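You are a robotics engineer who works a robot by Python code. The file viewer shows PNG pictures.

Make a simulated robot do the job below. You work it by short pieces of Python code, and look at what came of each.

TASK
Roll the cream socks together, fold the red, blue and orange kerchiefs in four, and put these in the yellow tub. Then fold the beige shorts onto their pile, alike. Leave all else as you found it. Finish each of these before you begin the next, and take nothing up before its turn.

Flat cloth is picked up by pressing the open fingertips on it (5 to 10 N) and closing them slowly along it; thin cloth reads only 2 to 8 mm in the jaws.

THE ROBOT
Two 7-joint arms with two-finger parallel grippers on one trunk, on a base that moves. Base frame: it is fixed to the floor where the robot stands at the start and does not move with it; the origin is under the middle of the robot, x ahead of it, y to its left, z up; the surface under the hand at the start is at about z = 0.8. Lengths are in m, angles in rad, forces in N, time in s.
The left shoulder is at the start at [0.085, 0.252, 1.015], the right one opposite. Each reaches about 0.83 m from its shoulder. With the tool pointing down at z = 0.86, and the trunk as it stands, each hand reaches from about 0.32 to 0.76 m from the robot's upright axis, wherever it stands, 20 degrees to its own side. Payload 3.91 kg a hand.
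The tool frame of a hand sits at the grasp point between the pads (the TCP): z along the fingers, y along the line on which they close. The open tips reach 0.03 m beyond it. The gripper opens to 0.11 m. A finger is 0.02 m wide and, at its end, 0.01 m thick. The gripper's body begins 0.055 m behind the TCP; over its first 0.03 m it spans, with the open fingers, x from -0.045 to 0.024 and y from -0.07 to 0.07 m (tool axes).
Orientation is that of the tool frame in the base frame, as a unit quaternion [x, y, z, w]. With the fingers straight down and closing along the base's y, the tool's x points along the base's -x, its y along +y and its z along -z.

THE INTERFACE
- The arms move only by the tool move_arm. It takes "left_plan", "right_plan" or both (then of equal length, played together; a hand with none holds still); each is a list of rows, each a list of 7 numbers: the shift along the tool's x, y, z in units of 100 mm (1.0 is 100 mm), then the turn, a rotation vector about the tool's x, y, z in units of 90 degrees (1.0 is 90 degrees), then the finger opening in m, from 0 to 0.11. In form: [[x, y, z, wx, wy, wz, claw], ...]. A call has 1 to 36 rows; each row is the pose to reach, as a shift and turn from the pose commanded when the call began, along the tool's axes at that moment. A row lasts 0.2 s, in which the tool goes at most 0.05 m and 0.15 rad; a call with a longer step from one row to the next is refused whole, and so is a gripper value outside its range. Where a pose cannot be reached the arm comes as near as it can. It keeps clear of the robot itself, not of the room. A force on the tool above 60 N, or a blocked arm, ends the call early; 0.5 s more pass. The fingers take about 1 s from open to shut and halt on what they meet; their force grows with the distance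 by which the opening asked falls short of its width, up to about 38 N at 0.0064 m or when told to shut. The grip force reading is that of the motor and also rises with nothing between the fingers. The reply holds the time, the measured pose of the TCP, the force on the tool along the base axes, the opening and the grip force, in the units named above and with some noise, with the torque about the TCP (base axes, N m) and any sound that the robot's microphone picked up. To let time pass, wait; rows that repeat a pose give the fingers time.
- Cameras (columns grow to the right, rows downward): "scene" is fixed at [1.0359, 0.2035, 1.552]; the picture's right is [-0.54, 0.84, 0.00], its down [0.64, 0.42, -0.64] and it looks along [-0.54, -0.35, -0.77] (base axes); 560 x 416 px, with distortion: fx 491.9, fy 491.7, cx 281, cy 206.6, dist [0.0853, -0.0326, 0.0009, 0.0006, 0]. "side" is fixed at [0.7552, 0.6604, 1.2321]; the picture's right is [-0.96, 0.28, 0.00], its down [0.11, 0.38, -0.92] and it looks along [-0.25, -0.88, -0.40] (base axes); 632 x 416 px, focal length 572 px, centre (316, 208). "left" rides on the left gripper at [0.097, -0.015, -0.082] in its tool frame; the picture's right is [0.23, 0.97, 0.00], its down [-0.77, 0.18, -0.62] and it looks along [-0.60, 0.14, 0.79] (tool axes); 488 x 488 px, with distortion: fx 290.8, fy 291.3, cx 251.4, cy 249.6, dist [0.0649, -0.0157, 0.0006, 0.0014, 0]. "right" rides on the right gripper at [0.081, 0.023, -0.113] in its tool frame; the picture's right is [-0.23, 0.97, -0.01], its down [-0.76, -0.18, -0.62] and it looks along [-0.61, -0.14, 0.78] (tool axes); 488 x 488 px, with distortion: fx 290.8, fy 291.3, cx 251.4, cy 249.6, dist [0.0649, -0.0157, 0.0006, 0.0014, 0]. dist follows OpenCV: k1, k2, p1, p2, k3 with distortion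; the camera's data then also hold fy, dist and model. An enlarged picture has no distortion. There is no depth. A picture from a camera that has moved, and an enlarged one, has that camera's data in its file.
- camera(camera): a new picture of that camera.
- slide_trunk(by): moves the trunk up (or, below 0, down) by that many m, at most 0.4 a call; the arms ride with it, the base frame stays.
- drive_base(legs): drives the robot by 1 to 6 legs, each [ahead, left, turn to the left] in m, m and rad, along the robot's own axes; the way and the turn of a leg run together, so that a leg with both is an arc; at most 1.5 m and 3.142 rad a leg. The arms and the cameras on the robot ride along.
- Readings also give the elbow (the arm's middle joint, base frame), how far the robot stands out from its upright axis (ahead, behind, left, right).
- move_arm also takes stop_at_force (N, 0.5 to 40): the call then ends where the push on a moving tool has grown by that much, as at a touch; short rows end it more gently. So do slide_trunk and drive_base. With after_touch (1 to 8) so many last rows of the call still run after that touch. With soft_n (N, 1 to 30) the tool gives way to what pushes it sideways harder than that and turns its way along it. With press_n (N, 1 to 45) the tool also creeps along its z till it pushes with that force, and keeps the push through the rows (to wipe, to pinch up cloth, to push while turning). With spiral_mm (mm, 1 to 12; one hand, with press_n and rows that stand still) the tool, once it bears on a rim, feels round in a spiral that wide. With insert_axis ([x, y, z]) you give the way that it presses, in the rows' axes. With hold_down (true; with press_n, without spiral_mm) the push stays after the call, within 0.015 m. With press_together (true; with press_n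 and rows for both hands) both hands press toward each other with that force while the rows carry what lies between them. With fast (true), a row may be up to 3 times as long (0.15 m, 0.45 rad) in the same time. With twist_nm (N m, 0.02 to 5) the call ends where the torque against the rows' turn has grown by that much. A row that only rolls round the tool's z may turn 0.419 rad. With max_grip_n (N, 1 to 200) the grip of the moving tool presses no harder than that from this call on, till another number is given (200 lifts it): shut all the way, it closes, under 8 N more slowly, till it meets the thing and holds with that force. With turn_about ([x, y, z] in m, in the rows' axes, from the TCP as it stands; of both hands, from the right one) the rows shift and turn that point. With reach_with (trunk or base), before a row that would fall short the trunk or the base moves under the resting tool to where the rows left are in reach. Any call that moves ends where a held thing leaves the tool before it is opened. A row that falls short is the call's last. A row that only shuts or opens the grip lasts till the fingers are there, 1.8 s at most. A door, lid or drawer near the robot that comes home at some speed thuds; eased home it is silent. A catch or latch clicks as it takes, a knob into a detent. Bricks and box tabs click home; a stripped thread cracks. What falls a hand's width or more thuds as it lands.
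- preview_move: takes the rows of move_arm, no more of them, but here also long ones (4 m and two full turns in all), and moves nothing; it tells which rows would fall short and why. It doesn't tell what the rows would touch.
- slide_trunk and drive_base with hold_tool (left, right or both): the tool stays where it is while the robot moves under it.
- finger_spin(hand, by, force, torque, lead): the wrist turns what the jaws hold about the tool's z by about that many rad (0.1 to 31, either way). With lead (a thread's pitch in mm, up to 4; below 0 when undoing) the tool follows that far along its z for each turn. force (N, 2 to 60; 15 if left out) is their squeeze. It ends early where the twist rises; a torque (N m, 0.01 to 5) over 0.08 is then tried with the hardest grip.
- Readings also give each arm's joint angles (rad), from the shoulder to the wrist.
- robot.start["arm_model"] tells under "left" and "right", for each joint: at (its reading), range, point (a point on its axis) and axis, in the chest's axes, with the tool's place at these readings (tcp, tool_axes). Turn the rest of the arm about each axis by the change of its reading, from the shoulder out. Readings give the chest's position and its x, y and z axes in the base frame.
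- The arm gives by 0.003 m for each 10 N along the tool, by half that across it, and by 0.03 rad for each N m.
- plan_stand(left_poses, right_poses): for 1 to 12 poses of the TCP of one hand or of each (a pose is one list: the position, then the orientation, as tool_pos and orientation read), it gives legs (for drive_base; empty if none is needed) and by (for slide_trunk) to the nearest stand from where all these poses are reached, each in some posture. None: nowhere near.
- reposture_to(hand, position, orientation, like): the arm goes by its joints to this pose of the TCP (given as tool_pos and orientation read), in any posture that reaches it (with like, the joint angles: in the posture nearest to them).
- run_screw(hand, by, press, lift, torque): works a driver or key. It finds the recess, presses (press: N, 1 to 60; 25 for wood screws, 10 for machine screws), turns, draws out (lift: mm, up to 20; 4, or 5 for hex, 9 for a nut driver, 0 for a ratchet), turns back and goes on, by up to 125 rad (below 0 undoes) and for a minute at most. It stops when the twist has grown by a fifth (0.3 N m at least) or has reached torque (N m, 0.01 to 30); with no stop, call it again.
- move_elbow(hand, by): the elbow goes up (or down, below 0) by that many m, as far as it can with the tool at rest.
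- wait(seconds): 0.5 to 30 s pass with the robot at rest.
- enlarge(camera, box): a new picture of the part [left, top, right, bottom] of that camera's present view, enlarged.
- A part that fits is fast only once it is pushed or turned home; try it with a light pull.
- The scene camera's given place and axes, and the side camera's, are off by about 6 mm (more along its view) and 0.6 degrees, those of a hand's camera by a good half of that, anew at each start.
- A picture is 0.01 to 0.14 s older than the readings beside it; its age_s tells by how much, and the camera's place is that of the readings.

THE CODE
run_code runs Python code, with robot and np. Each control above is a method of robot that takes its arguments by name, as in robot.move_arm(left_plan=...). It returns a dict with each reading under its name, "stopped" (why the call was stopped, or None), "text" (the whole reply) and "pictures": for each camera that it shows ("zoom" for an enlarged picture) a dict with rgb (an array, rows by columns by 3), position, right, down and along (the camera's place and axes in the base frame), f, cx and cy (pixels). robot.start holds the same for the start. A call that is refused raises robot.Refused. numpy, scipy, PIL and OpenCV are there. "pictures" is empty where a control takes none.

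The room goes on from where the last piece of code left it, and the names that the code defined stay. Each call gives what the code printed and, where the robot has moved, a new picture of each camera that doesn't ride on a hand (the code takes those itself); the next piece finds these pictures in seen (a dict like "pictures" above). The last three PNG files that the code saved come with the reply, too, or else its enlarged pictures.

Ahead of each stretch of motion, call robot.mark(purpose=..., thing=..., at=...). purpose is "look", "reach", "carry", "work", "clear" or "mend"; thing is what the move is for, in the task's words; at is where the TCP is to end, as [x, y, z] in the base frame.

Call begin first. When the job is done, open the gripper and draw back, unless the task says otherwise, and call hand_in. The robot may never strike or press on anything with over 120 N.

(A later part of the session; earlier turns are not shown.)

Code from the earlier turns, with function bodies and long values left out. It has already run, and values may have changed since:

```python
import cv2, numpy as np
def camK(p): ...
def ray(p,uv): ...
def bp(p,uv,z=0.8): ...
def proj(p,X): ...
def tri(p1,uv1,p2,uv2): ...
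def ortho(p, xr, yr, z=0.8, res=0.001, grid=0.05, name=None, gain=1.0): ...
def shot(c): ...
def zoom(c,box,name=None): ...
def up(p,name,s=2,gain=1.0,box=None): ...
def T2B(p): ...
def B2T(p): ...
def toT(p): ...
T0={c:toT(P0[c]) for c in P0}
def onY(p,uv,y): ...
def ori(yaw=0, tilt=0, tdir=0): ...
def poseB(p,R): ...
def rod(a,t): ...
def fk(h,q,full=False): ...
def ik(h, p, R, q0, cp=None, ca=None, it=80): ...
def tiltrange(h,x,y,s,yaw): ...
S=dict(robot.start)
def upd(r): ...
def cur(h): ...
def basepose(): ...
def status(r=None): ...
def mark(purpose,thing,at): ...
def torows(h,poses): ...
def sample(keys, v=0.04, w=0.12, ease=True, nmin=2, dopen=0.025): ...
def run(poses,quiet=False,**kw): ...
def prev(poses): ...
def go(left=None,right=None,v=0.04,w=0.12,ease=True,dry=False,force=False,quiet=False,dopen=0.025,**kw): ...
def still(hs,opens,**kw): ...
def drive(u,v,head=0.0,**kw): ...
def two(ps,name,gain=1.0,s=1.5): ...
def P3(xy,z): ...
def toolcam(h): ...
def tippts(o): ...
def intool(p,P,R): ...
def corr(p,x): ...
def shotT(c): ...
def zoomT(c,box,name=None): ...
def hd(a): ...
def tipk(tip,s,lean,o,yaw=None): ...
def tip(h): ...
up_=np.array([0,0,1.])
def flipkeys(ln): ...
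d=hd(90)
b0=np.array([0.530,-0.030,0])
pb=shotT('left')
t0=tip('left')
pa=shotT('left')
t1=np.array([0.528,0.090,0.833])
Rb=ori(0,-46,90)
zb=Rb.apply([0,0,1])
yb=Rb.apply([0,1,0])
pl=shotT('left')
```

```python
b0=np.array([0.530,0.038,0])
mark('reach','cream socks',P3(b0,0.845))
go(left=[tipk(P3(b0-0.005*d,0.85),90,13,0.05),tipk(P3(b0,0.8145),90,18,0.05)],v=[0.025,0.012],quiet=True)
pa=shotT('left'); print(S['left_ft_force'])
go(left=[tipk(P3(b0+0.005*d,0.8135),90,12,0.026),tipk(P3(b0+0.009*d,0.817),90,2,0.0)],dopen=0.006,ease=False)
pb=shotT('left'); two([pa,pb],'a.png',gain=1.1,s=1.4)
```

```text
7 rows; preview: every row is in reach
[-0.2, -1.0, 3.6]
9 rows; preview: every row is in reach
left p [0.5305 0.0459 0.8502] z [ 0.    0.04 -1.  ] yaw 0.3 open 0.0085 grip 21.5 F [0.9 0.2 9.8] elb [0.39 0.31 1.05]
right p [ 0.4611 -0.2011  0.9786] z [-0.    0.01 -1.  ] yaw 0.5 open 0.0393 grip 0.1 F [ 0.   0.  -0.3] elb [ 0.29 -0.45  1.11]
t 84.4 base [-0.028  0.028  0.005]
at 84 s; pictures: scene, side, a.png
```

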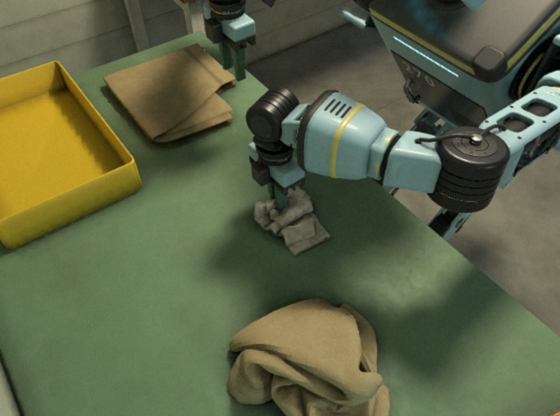

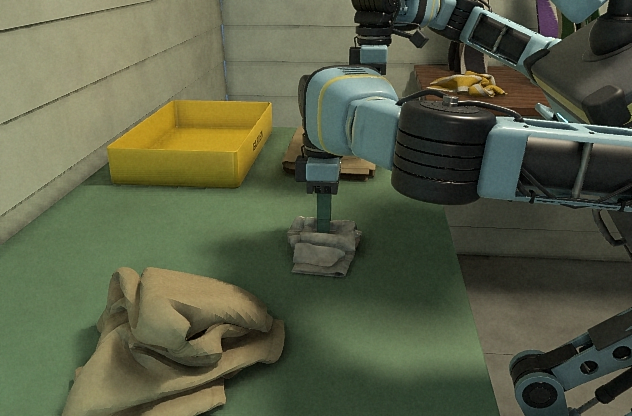

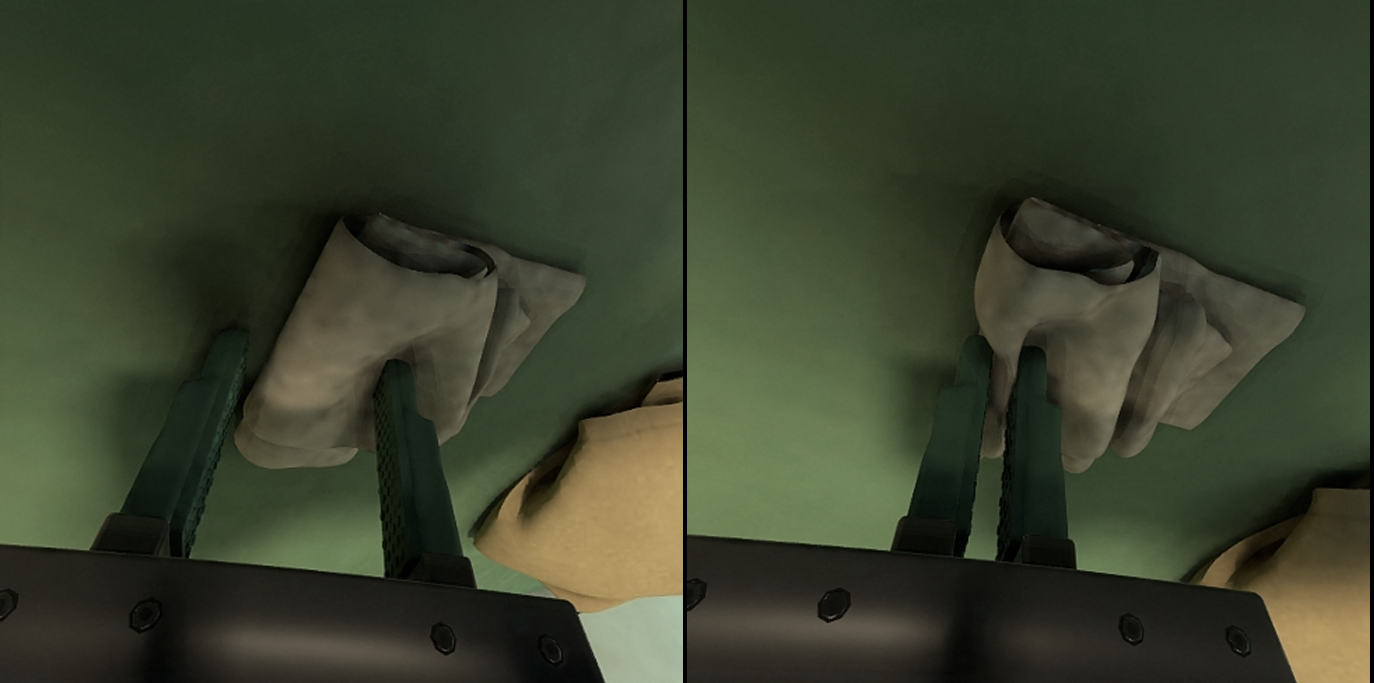

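```python
t0=tip('left'); t1=np.array([0.526,0.152,0.836]); print(t0)
mark('work','cream socks',t1+0.03*up_)
go(left=[tipk(t0+0.006*d+0.022*up_,90,-12,0),tipk((0.529,0.092,0.870),90,-28,0),tipk((0.527,0.130,0.862),90,-38,0),tipk(t1,90,-42,0)],v=0.012,w=0.11)
pa=shotT('left'); two([pa,zoomT('scene',[230,170,350,285])],'a.png',gain=1.2,s=1.4)
```

```text
[0.53060488 0.04705602 0.82022094]
15 rows; preview: every row is in reach
left p [0.5261 0.1732 0.8536] z [-0.   -0.68 -0.74] yaw -0.0 open 0.008 grip 20.2 F [ 0.6 -0.2  1.6] elb [0.3  0.51 0.96]
right p [ 0.4615 -0.2009  0.9786] z [-0.    0.01 -1.  ] yaw 0.5 open 0.0393 grip 0.0 F [0.3 0.2 0. ] elb [ 0.29 -0.45  1.11]
t 87.9 base [-0.028  0.028  0.005]
at 88 s; pictures: scene, side, a.png
```

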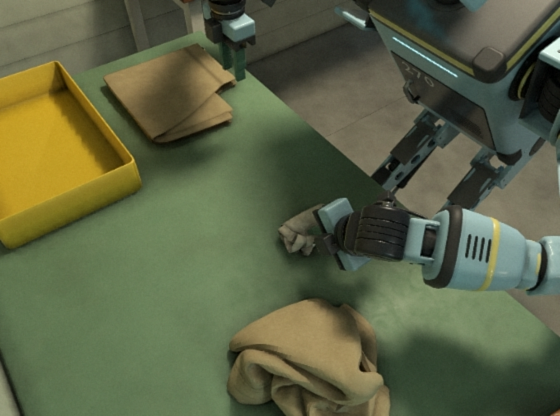

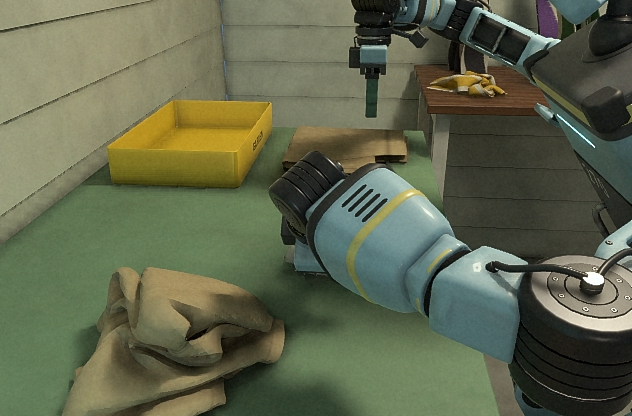

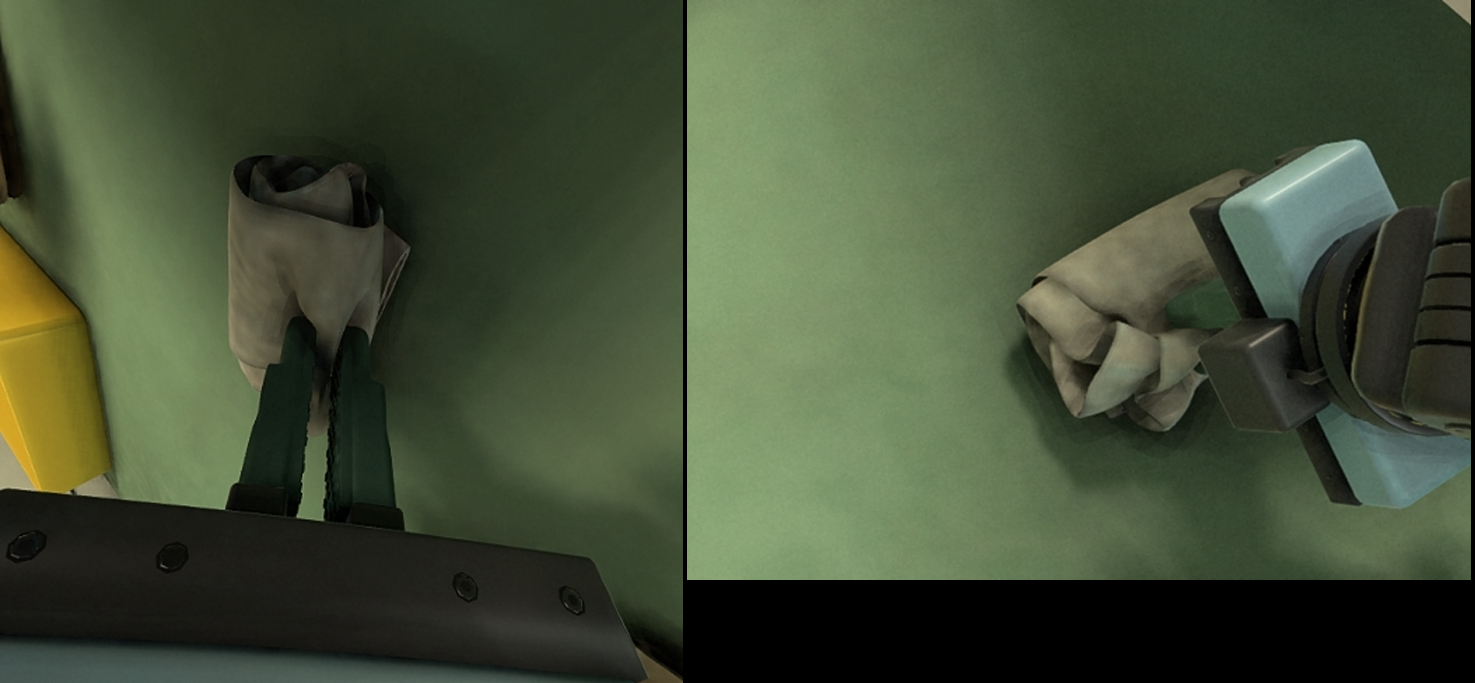

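```python
t1=np.array([0.525,0.162,0.832]); Rb=ori(0,-41,90); zb=Rb.apply([0,0,1]); yb=Rb.apply([0,1,0])
go(left=[tipk(t1,90,-41,0)],v=0.008,quiet=True)
mark('clear','cream socks',(0.53,0.135,0.925))
go(left=[tipk(t1-0.002*yb,90,-39,0.026),tipk(t1-0.002*yb-0.03*zb,90,-30,0.03),tipk(t1+np.array([0,0.0,0.064]),90,-10,0.05),tipk((0.53,0.135,0.895),90,0,0.09)],v=[0.004,0.012,0.025,0.025],dopen=0.012)
pl=shotT('left'); up(pl,'a.png',gain=1.1); zoomT('side',[270,205,380,295],'c.png')
ortho(pl,(0.42,0.64),(0.03,0.25),z=0.82,res=0.0003,grid=0.02,name='b.png',gain=1.1)
```

```text
3 rows; preview: every row is in reach
13 rows; preview: every row is in reach
left p [0.5293 0.1349 0.9242] z [ 0. -0. -1.] yaw 0.2 open 0.09 grip 0.1 F [0.6 0.1 0. ] elb [0.37 0.4  1.07]
right p [ 0.4616 -0.2011  0.9784] z [-0.    0.01 -1.  ] yaw 0.5 open 0.0393 grip 0.0 F [-0.1  0.4  0.2] elb [ 0.29 -0.45  1.11]
t 91.7 base [-0.028  0.028  0.005]
at 92 s; pictures: scene, side, a.png, c.png, b.png
```

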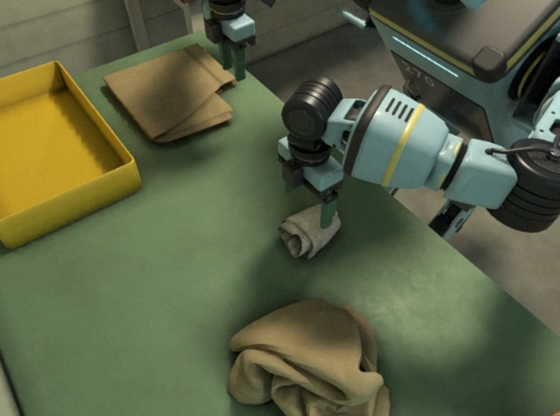

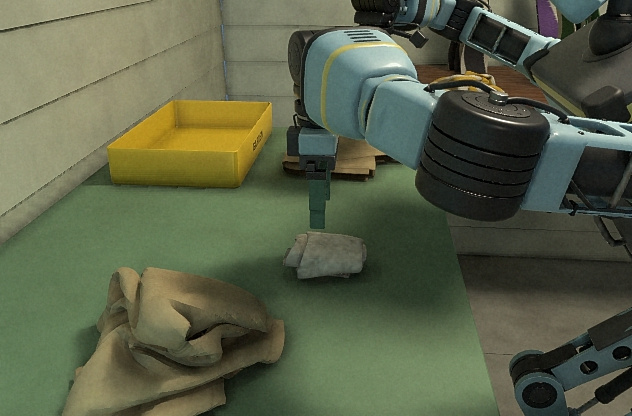

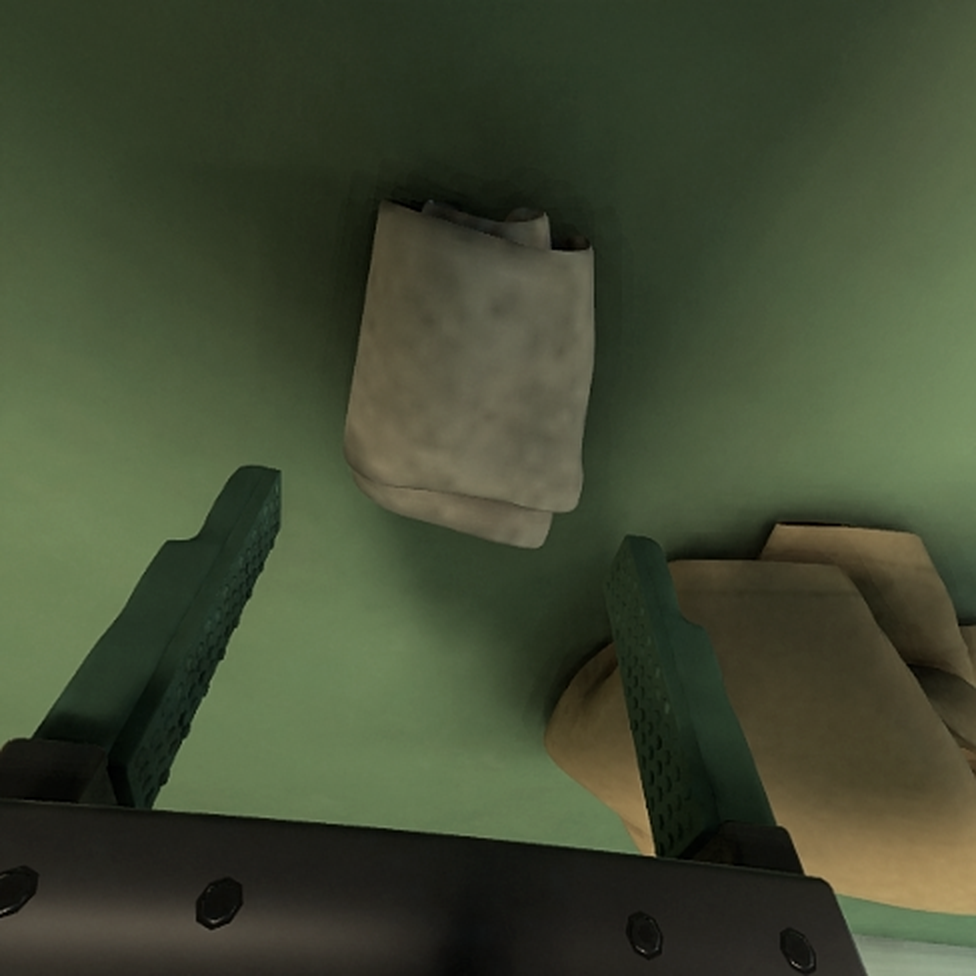

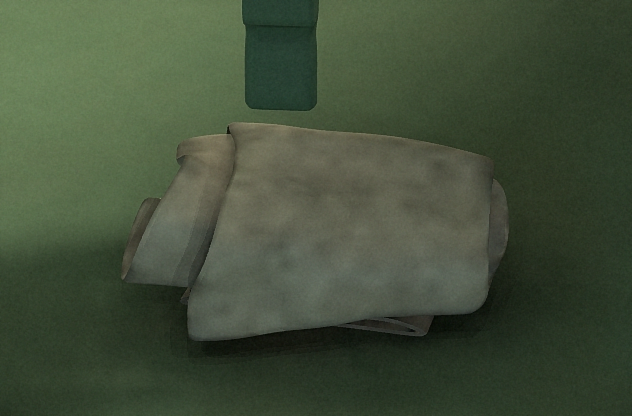

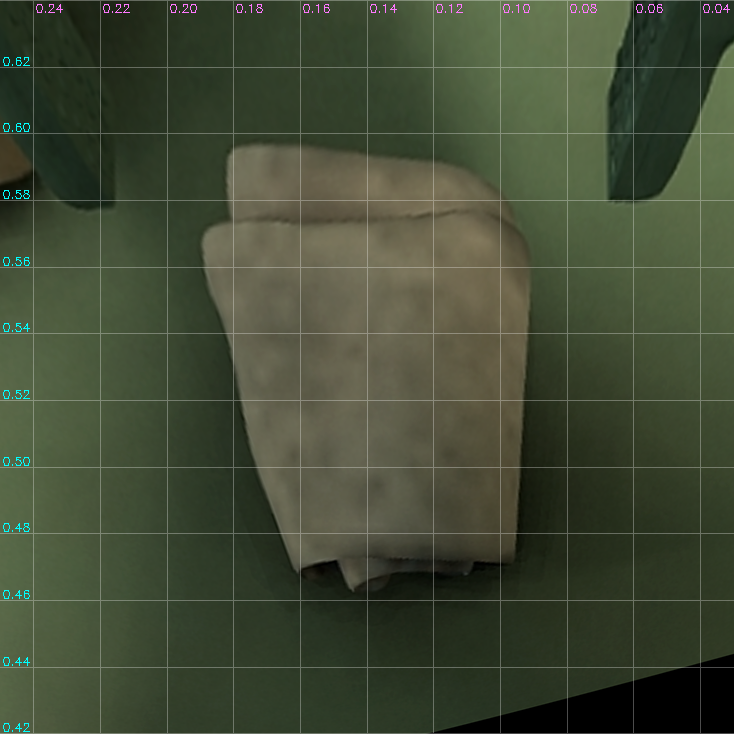

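```python
c=np.array([0.528,0.137,0])
mark('reach','cream socks',P3(c,0.836))
go(left=[tipk(P3(c,0.86),90,0,0.104,yaw=3),tipk(P3(c,0.8058),90,0,0.104,yaw=3)],v=[0.025,0.015],quiet=True)
go(left=[tipk(P3(c,0.8058),90,0,0.06,yaw=3),tipk(P3(c,0.808),90,0,0.032,yaw=3)],dopen=0.012,ease=False)
pa=shotT('left')
mark('carry','cream socks',(0.83,-0.222,0.845))
go(left=[((0.53,0.135,0.88),None,None),((0.56,0.10,0.975),ori(0),None)],v=[0.015,0.03])
two([pa,shotT('left')],'a.png',gain=1.1,s=1.4); zoomT('side',[240,120,380,250],'b.png')
```

```text
7 rows; preview: every row is in reach
6 rows; preview: every row is in reach
left p [0.5285 0.1372 0.8391] z [ 0. -0. -1.] yaw 2.9 open 0.0305 grip 2.2 F [ 0.5 -0.5  0.5] elb [0.37 0.4  1.03]
right p [ 0.4616 -0.201   0.9784] z [-0.    0.01 -1.  ] yaw 0.5 open 0.0393 grip 0.0 F [0.1 0.4 0.2] elb [ 0.29 -0.45  1.11]
t 97.0 base [-0.028  0.028  0.005]
8 rows; preview: every row is in reach
left p [0.5597 0.0996 0.9745] z [-0.  0. -1.] yaw 0.5 open 0.0305 grip 1.3 F [ 0.2  0.1 -0.6] elb [0.38 0.34 1.1 ]
right p [ 0.4617 -0.201   0.9784] z [-0.    0.01 -1.  ] yaw 0.5 open 0.0393 grip 0.0 F [0.1 0.1 0. ] elb [ 0.29 -0.45  1.11]
t 99.5 base [-0.028  0.028  0.005]
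at 101 s; pictures: scene, side, a.png, b.png
```

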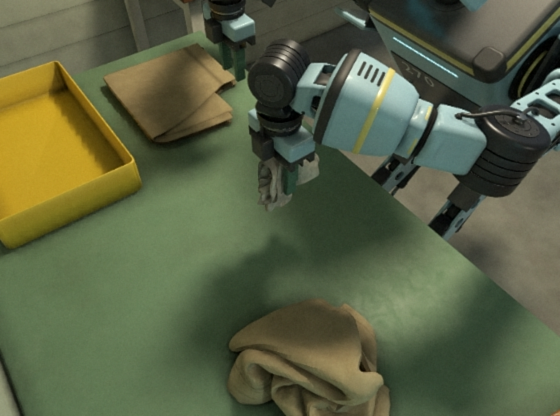

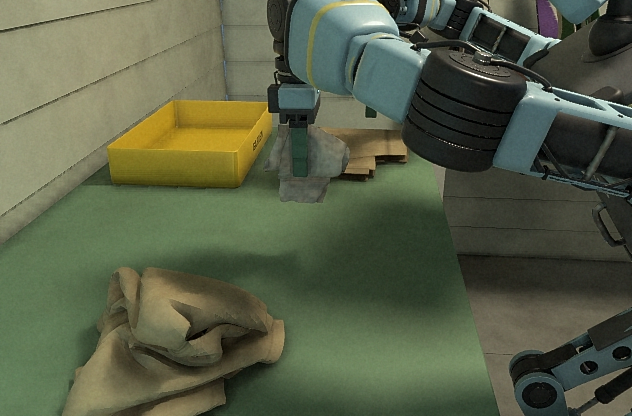

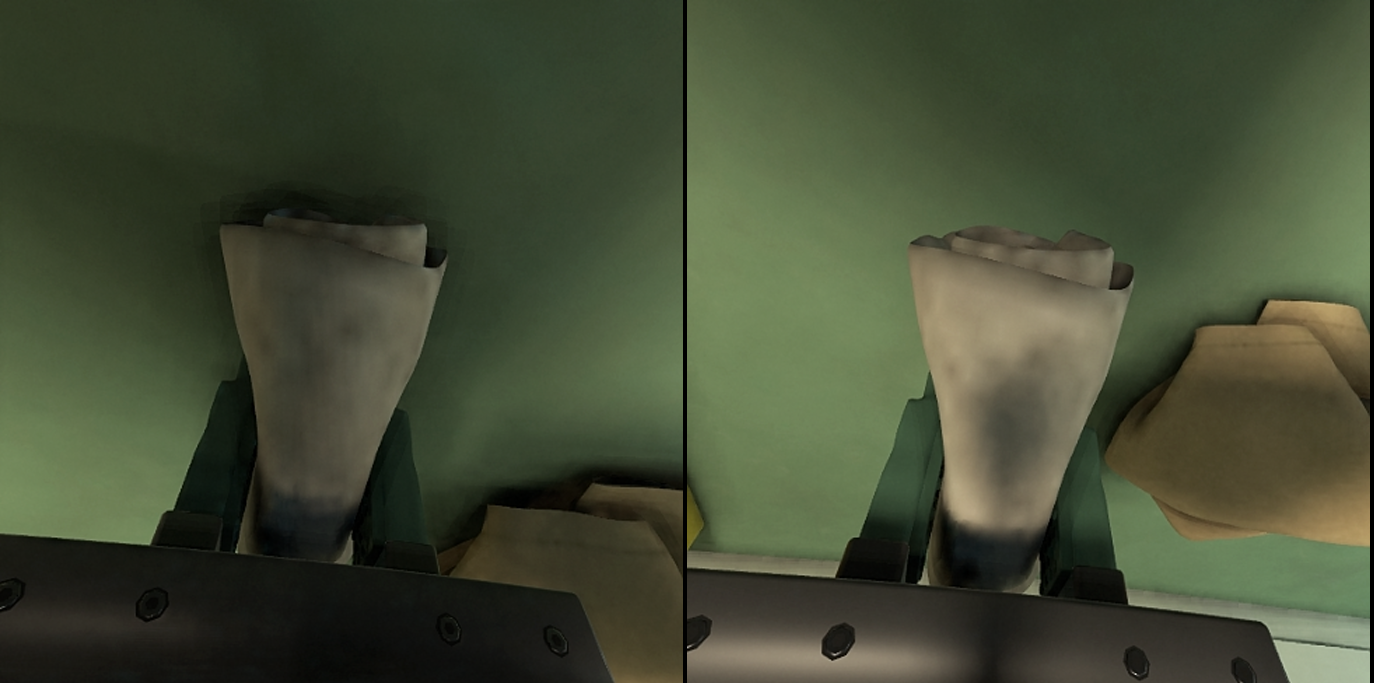

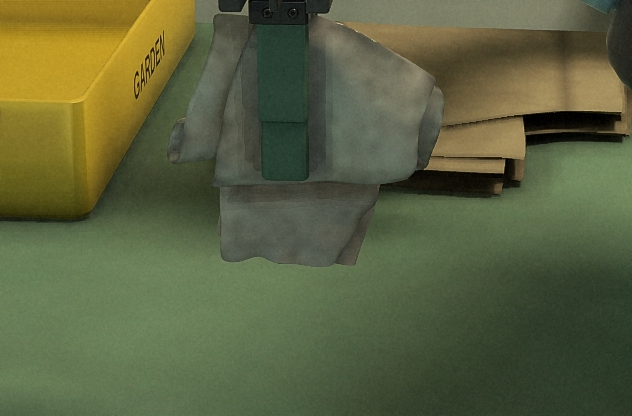

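```python
za=zoomT('scene',[110,0,270,90],'a.png'); zb=zoomT('side',[390,20,590,200],'b.png')
pr=shotT('right'); up(pr,'c.png')
for z in(0.75,0.8,0.85,0.9): print(z,bp(T0['side'],[(427,108),(417,66)],z).round(3))
```

```text
0.75 [[ 0.259 -1.139  0.75 ]
 [ 0.235 -2.019  0.75 ]]
0.8 [[ 0.28  -0.928  0.8  ]
 [ 0.259 -1.718  0.8  ]]
0.85 [[ 0.301 -0.718  0.85 ]
 [ 0.282 -1.416  0.85 ]]
0.9 [[ 0.322 -0.507  0.9  ]
 [ 0.306 -1.114  0.9  ]]
at 102 s; pictures: a.png, b.png, c.png
```

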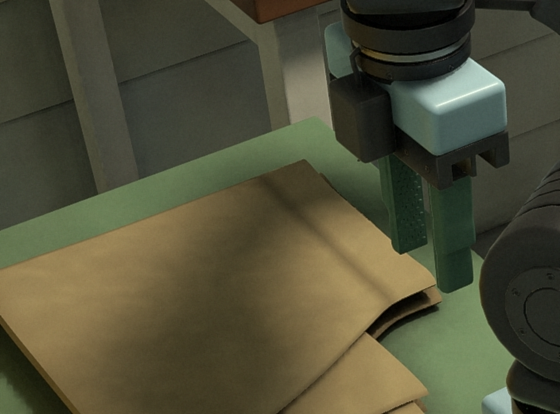

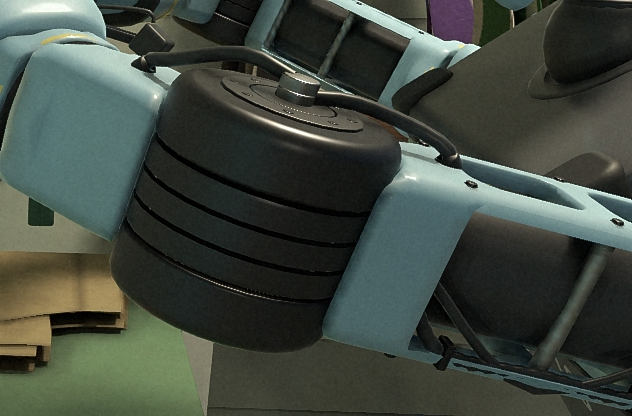

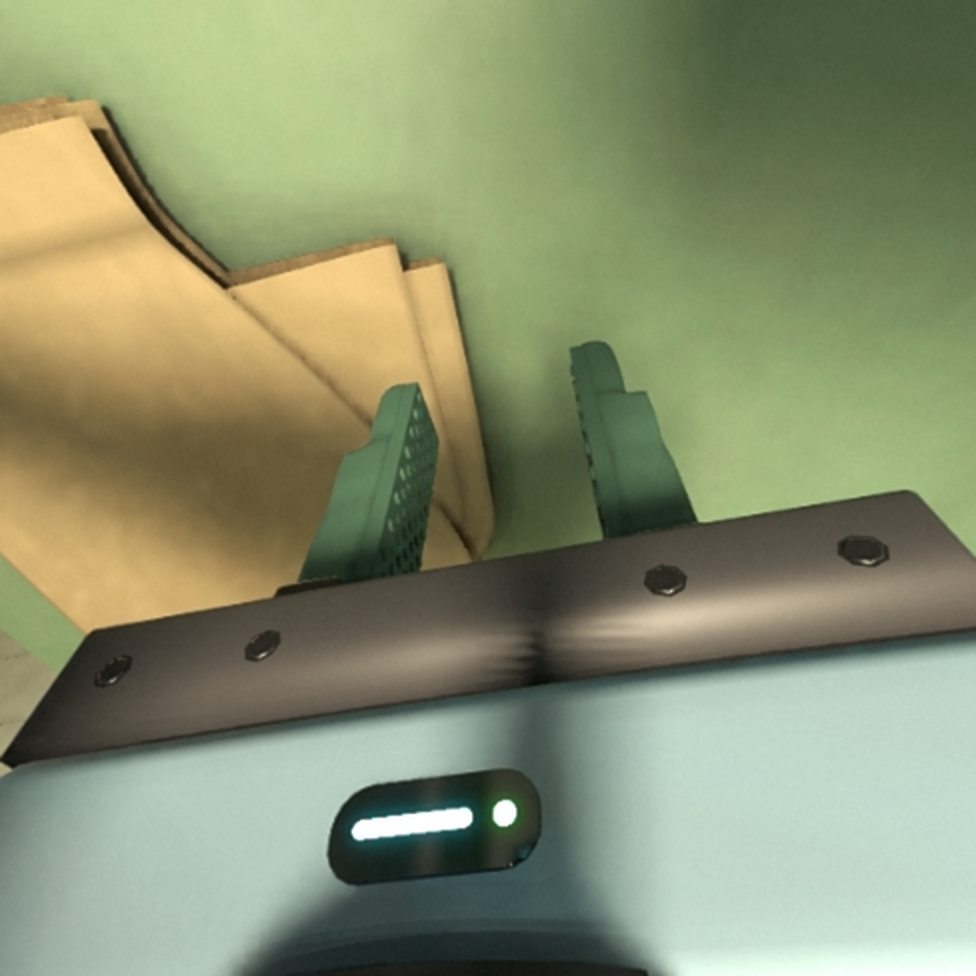

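```python
print(tri(za,(257,22),T0['side'],(428,114)))
print(ik('left',(0.63,-0.01,0.845),ori(0),S['left_joint angles']),ik('left',(0.63,0.02,0.97),ori(0),S['left_joint angles']))
print('tub', [tri(T0['scene'],a,T0['side'],b) for a,b in(((133,160),(237,152)),((56,62),(272,102)),((140,186),(239,186)),((10,248),(112,184)))])
```

```text
(array([ 0.30023704, -0.74319444,  0.81962946]), np.float64(0.018516341312726874))
(array([ 2.22702525, -0.02706868, -1.59442275,  0.87702134, -1.51871982,
        1.5816647 , -2.23763629]), np.float64(6.317547184121357e-05), array([0.41641386, 0.21285192, 1.03005609])) (array([ 2.41756474,  0.00830861, -1.51817777,  0.83159954, -1.42933033,
        1.76982416, -2.2977495 ]), np.float64(2.6011317459186396e-05), array([0.40821157, 0.22464359, 1.09507775]))
tub [(array([ 0.72044502, -0.15348592,  0.88488791]), np.float64(0.01260302869807918)), (array([ 0.72136266, -0.5502193 ,  0.88836903]), np.float64(0.02363124329179229)), (array([ 0.72198462, -0.15519932,  0.81230473]), np.float64(0.015300579819470474)), (array([ 0.97814325, -0.14472416,  0.81406581]), np.float64(0.007926746044184927))]
at 102 s; pictures: none, as the robot has not moved
```

```python
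mark('carry','cream socks',(0.83,-0.238,0.845))
drive(0.20,-0.22)
go(left=[((0.805,-0.165,0.985),ori(0),None),((0.83,-0.198,0.955),None,None),((0.83,-0.202,0.888),None,None)],v=[0.025,0.025,0.025])
up(shotT('left'),'a.png'); zoomT('scene',[0,80,190,250],'b.png'); up(shotT('right'),'c.png')
```

```text
left p [ 0.7918 -0.1489  0.9738] z [-0.  0. -1.] yaw 0.4 open 0.032 grip 1.3 F [ 0.5 -0.4 -0.4] elb [0.61 0.09 1.1 ]
right p [ 0.6937 -0.4496  0.9781] z [-0.    0.01 -1.  ] yaw 0.5 open 0.0393 grip 0.1 F [ 0.2  0.2 -0.2] elb [ 0.52 -0.7   1.11]
t 113.7 base [ 0.204 -0.218  0.009]
8 rows; preview: every row is in reach
left p [ 0.8299 -0.2012  0.8879] z [-0.  0. -1.] yaw 0.1 open 0.032 grip 0.6 F [ 0.2 -0.3 -0.4] elb [0.62 0.02 1.05]
right p [ 0.6932 -0.4492  0.9785] z [-0.    0.01 -1.  ] yaw 0.5 open 0.0393 grip 0.0 F [-0.1  0.3  0. ] elb [ 0.52 -0.7   1.11]
t 116.3 base [ 0.204 -0.218  0.009]
at 117 s; pictures: scene, side, a.png, b.png, c.png
```

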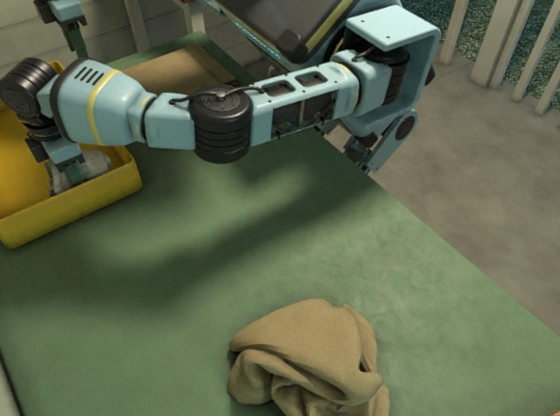

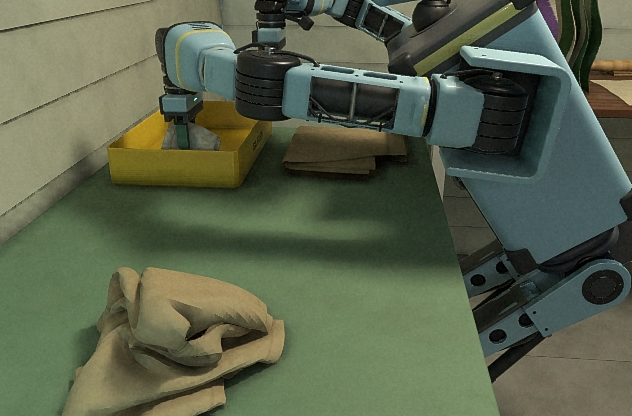

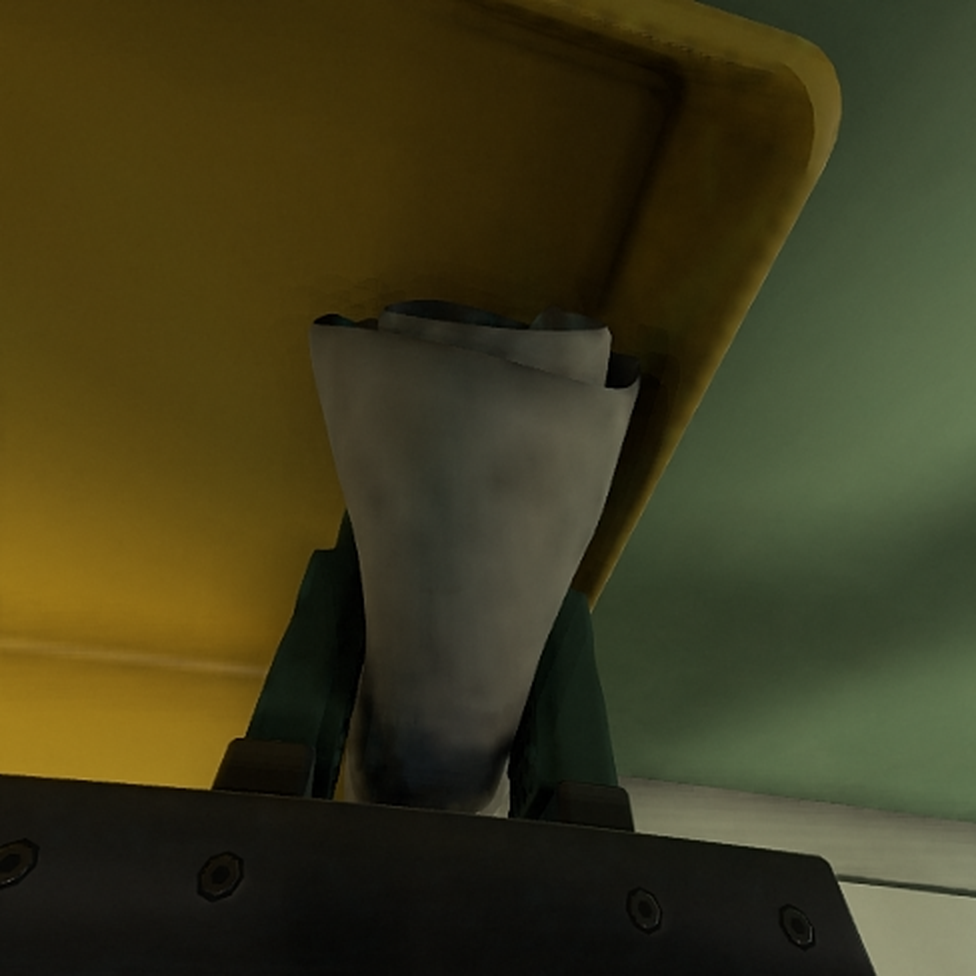

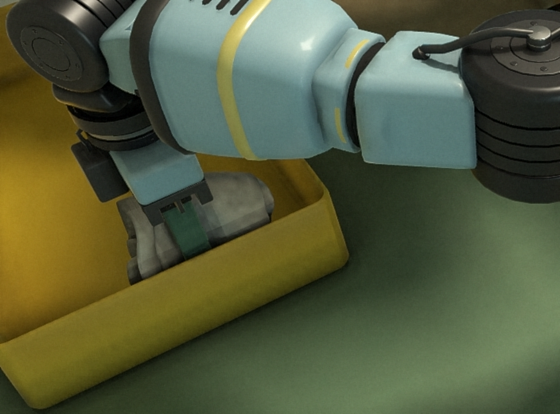

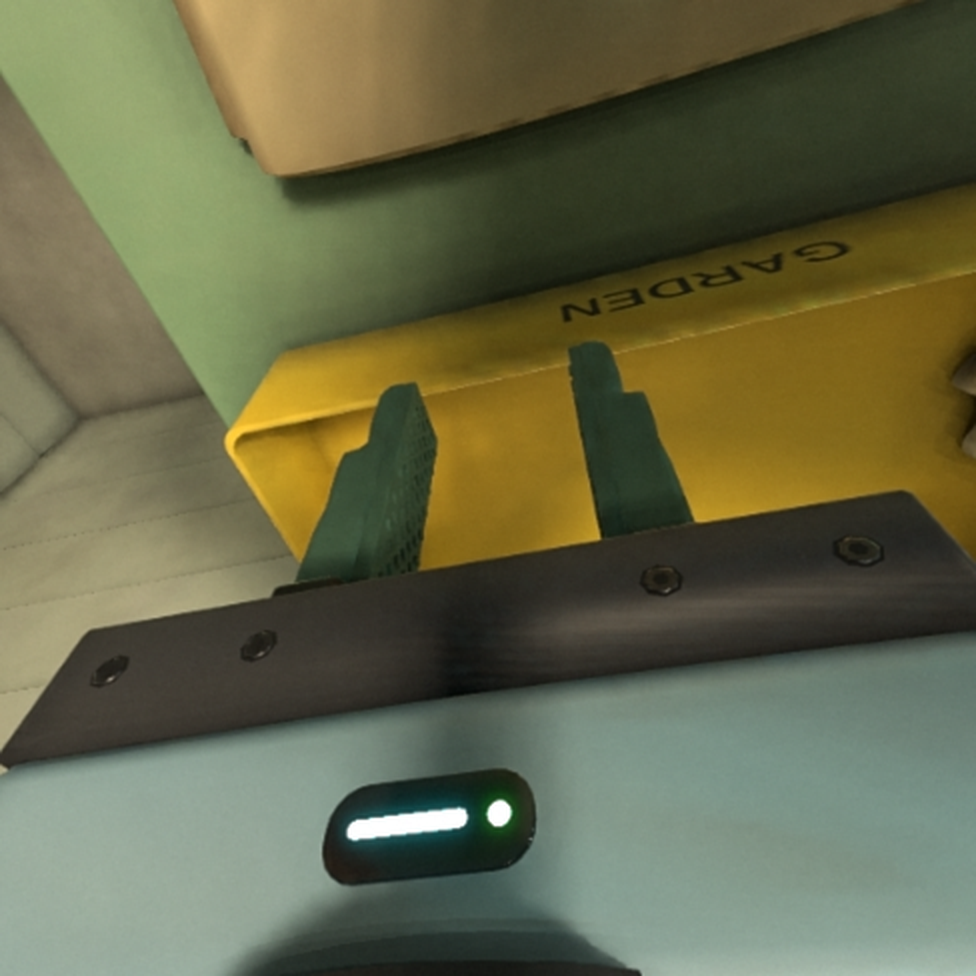

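```python
go(left=[((0.83,-0.208,0.877),None,None),((0.83,-0.229,0.861),None,None),((0.83,-0.241,0.847),None,None)],v=0.008)
mark('clear','cream socks',(0.76,-0.17,1.0))
go(left=[((0.83,-0.241,0.847),None,0.09)],dopen=0.01,ease=False,quiet=True)
pa=shotT('left')
go(left=[((0.83,-0.241,0.92),None,0.095),((0.79,-0.22,0.985),None,0.08)],v=[0.025,0.04])
two([pa,shotT('left')],'a.png',gain=1.5,s=1.4); zoomT('scene',[10,110,150,220],'b.png')
```

```text
9 rows; preview: every row is in reach
left p [ 0.8297 -0.2417  0.8471] z [-0.  0. -1.] yaw 0.1 open 0.032 grip 1.3 F [0.3 0.  0.6] elb [ 0.62 -0.02  1.03]
right p [ 0.6931 -0.4492  0.9786] z [-0.    0.01 -1.  ] yaw 0.5 open 0.0393 grip 0.0 F [-0.   0.3  0. ] elb [ 0.52 -0.7   1.11]
t 118.6 base [ 0.204 -0.218  0.009]
6 rows; preview: every row is in reach
7 rows; preview: every row is in reach
left p [ 0.7904 -0.2194  0.9855] z [ 0.  0. -1.] yaw -0.2 open 0.08 grip 0.1 F [ 0.7 -0.4  0.4] elb [0.61 0.02 1.1 ]
right p [ 0.6931 -0.4493  0.9785] z [-0.    0.01 -1.  ] yaw 0.5 open 0.0393 grip 0.1 F [0.2 0.2 0. ] elb [ 0.52 -0.7   1.11]
t 128.4 base [ 0.204 -0.218  0.009]
at 128 s; pictures: scene, side, a.png, b.png
```

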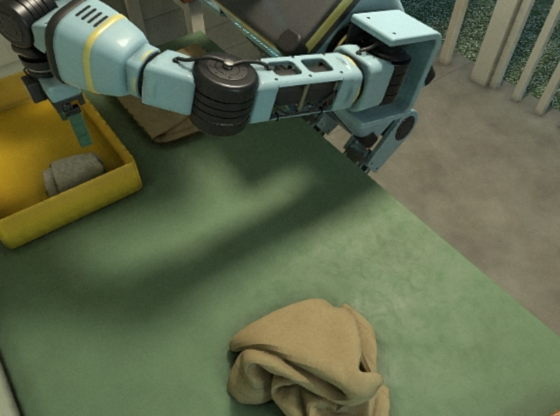

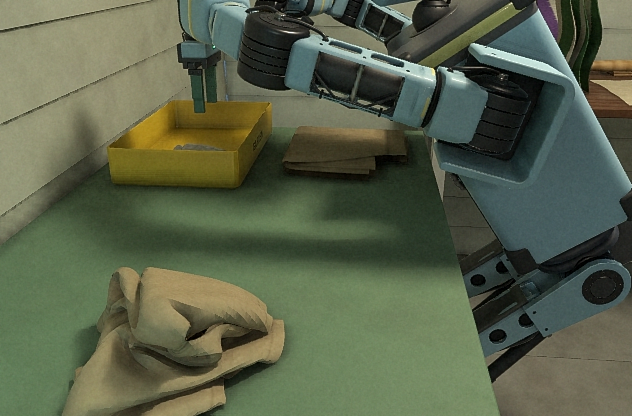

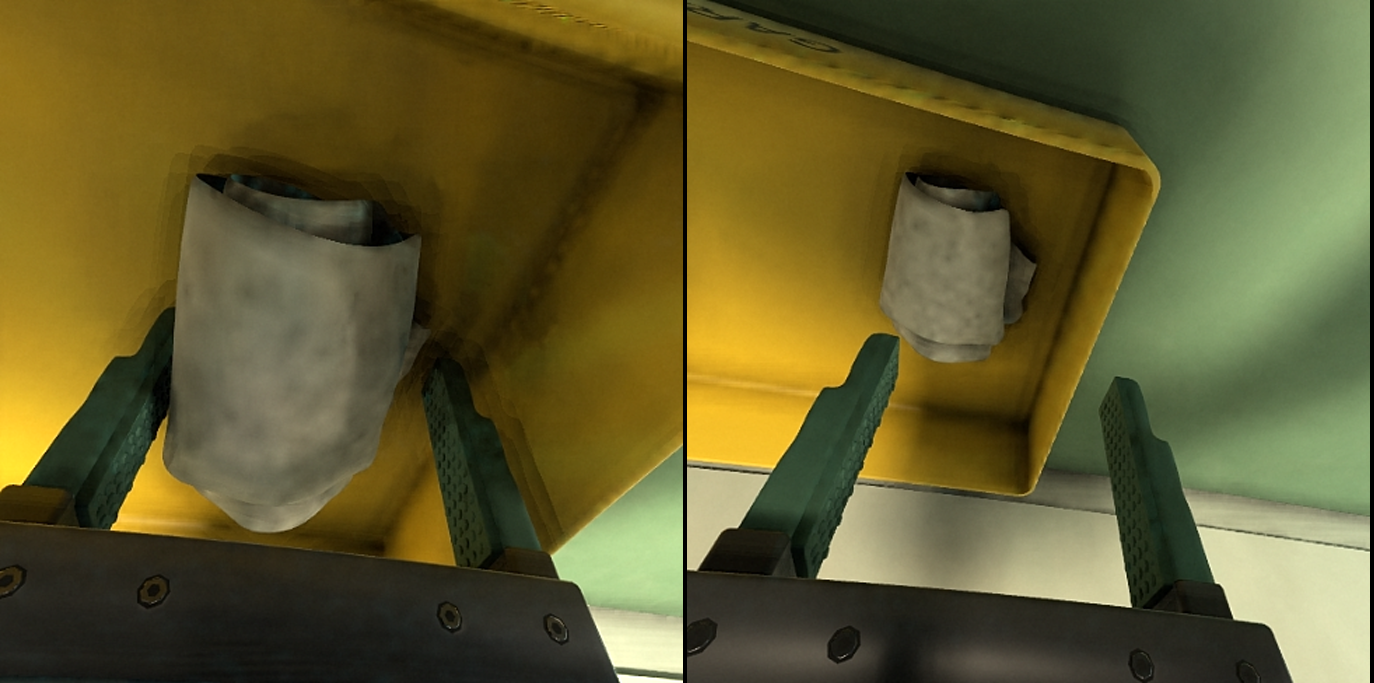

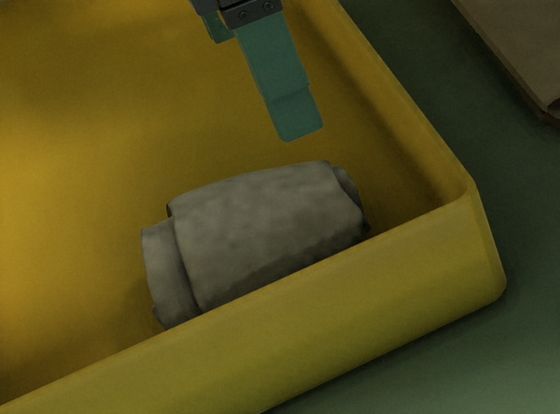

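```python
bu,bv,_=basepose()
mark('reach','red kerchief',(0.5,1.065,0.835))
go(left=[((bu+0.53,bv+0.175,1.0),ori(90),0.045)],right=[((bu+0.53,bv-0.125,1.0),ori(-90),0.045)],v=0.04,w=0.14)
drive(-0.03,0.55)
pl=shotT('left'); pr=shotT('right'); two([pl,pr],'a.png',s=1.6)
```

```text
13 rows; preview: every row is in reach
left p [ 0.7337 -0.0433  0.9997] z [-0. -0. -1.] yaw -269.9 open 0.045 grip 0.0 F [ 0.2 -0.9 -0.3] elb [0.56 0.2  1.11]
right p [ 0.7342 -0.3431  1.0001] z [ 0. -0. -1.] yaw -89.9 open 0.0447 grip 0.0 F [ 4.6 -0.3 -3.2] elb [ 0.57 -0.6   1.16]
t 131.6 base [ 0.204 -0.218  0.009]
left p [0.5056 0.7326 0.9998] z [-0. -0. -1.] yaw 89.6 open 0.045 grip 0.0 F [ 0.1 -0.7 -0.3] elb [0.34 0.98 1.11]
right p [0.5043 0.433  1.0004] z [ 0.   -0.01 -1.  ] yaw -90.1 open 0.0447 grip 0.1 F [ 4.9 -0.3 -3.2] elb [0.33 0.18 1.16]
t 138.8 base [-0.022  0.557  0.001]
at 139 s; pictures: scene, side, a.png
```

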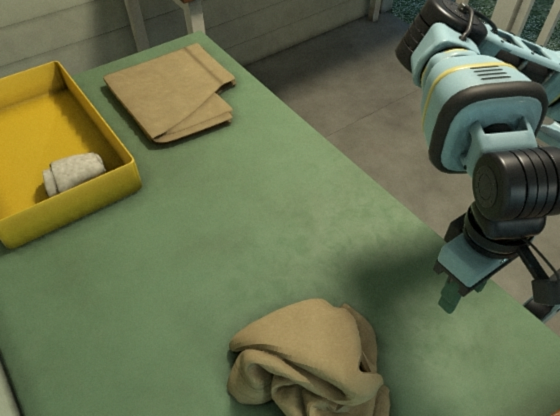

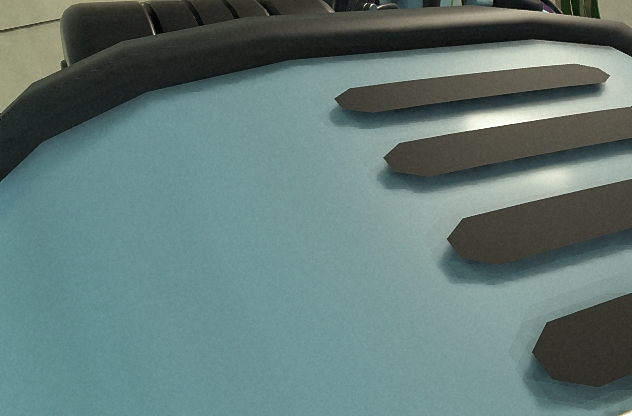

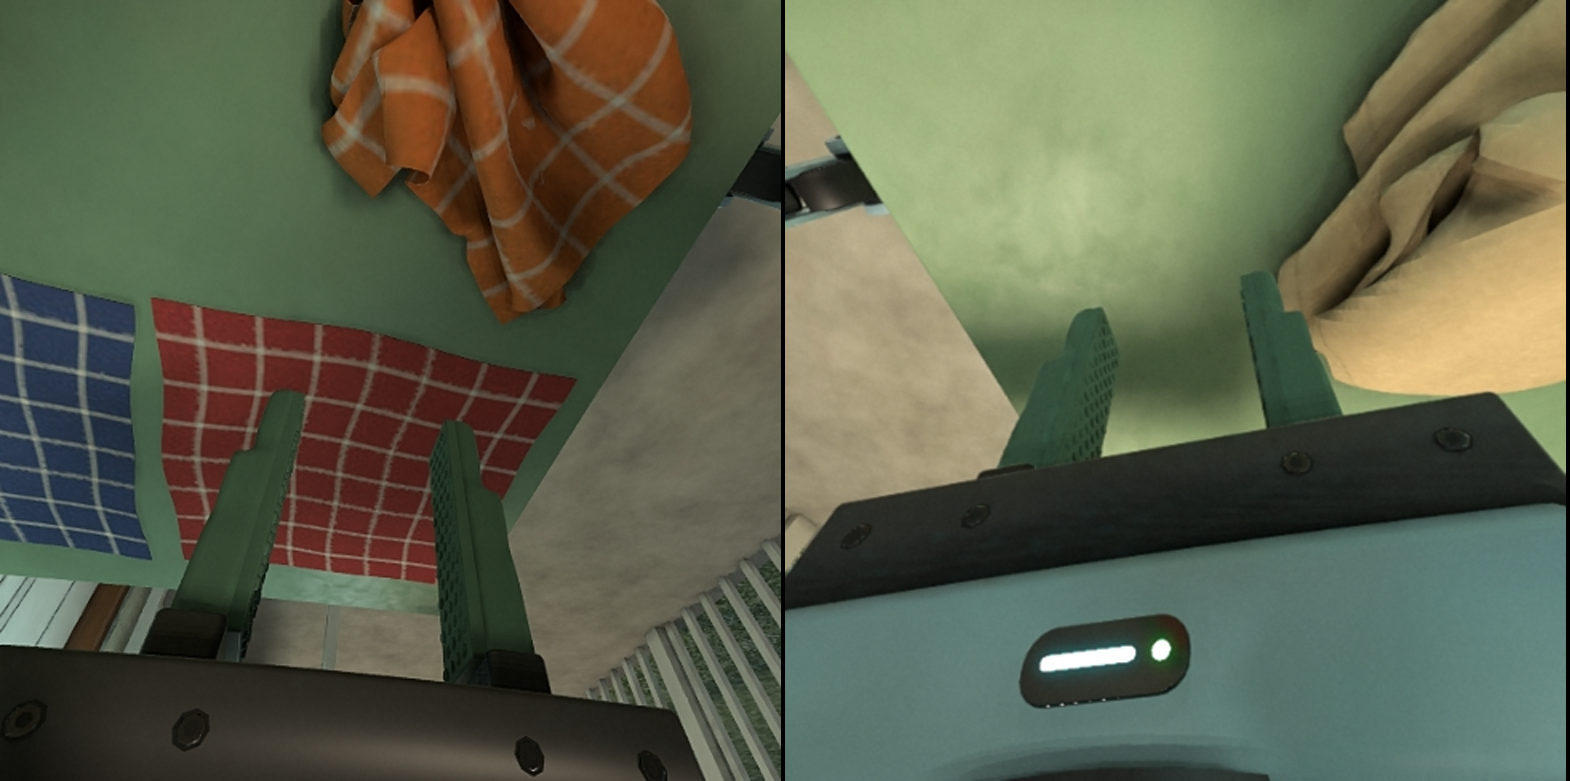

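```python
for uv in[(65,385),(207,385),(207,415),(15,375),(95,385)]:
    c,v=ray(pl,[uv]); print(uv,c.round(3),v.round(3),np.degrees(np.arctan2(v[0,1],v[0,0])).round(1))
print(tri(pl,(65,385),T0['left'],(472,450)))
ortho(pl,(0.3,0.9),(0.55,1.2),z=0.802,res=0.0007,name='a.png',gain=1.2)
zoom('left',[0,340,250,440],'b.png')
```

```text
(65, 385) [0.519 0.627 1.088] [[ 0.303  0.863 -0.405]] 70.6
(207, 385) [0.519 0.627 1.088] [[-0.07   0.887 -0.456]] 94.5
(207, 415) [0.519 0.627 1.088] [[-0.084  0.919 -0.386]] 95.2
(15, 375) [0.519 0.627 1.088] [[ 0.408  0.821 -0.399]] 63.6
(95, 385) [0.519 0.627 1.088] [[ 0.236  0.877 -0.418]] 75.0
(array([0.7533631 , 1.40166653, 0.74872197]), np.float64(0.0781507044210963))
at 139 s; pictures: a.png, b.png
```

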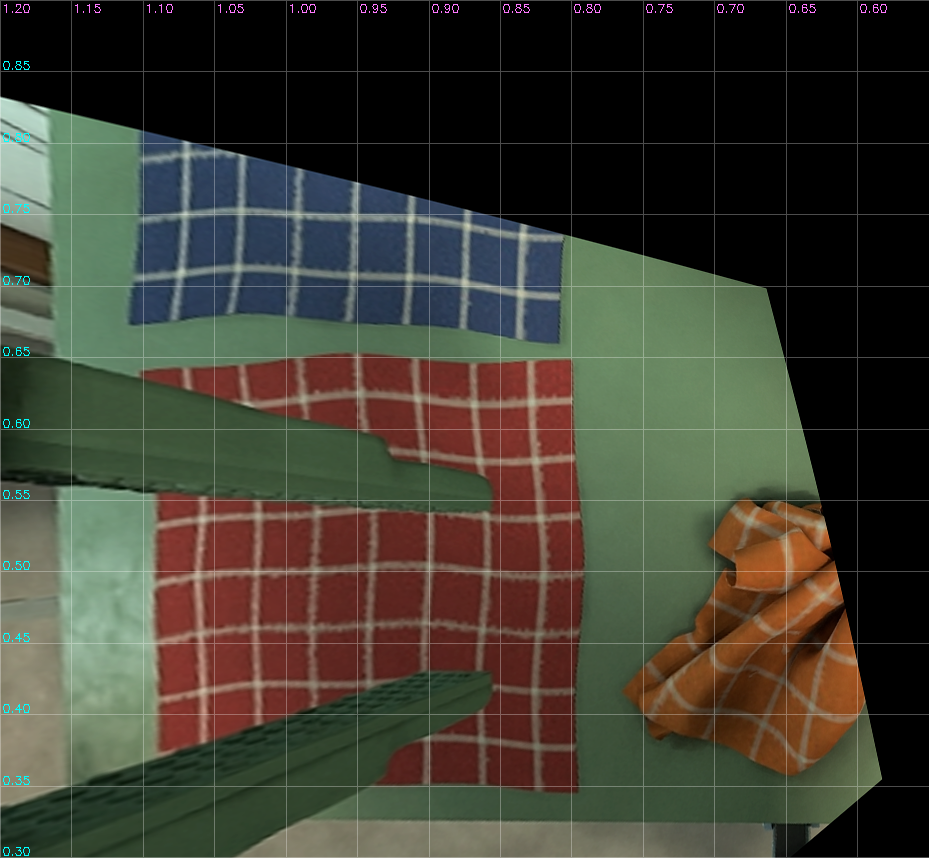

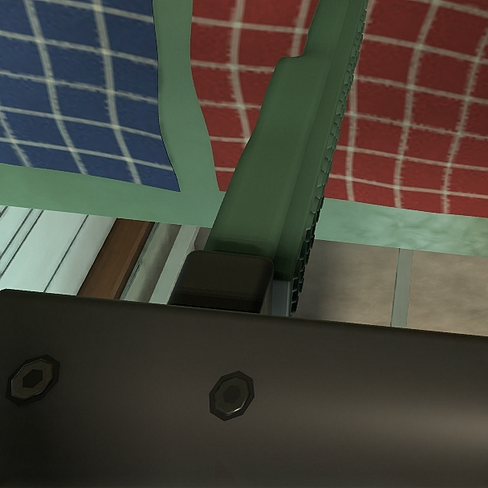

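```python
z=zoomT('left',[150,345,290,440],'a.png')
z2=zoomT('left',[290,280,488,488],'b.png')
print(z['rgb'].shape)
```

```text
(488, 488, 3)
at 139 s; pictures: a.png, b.png
```

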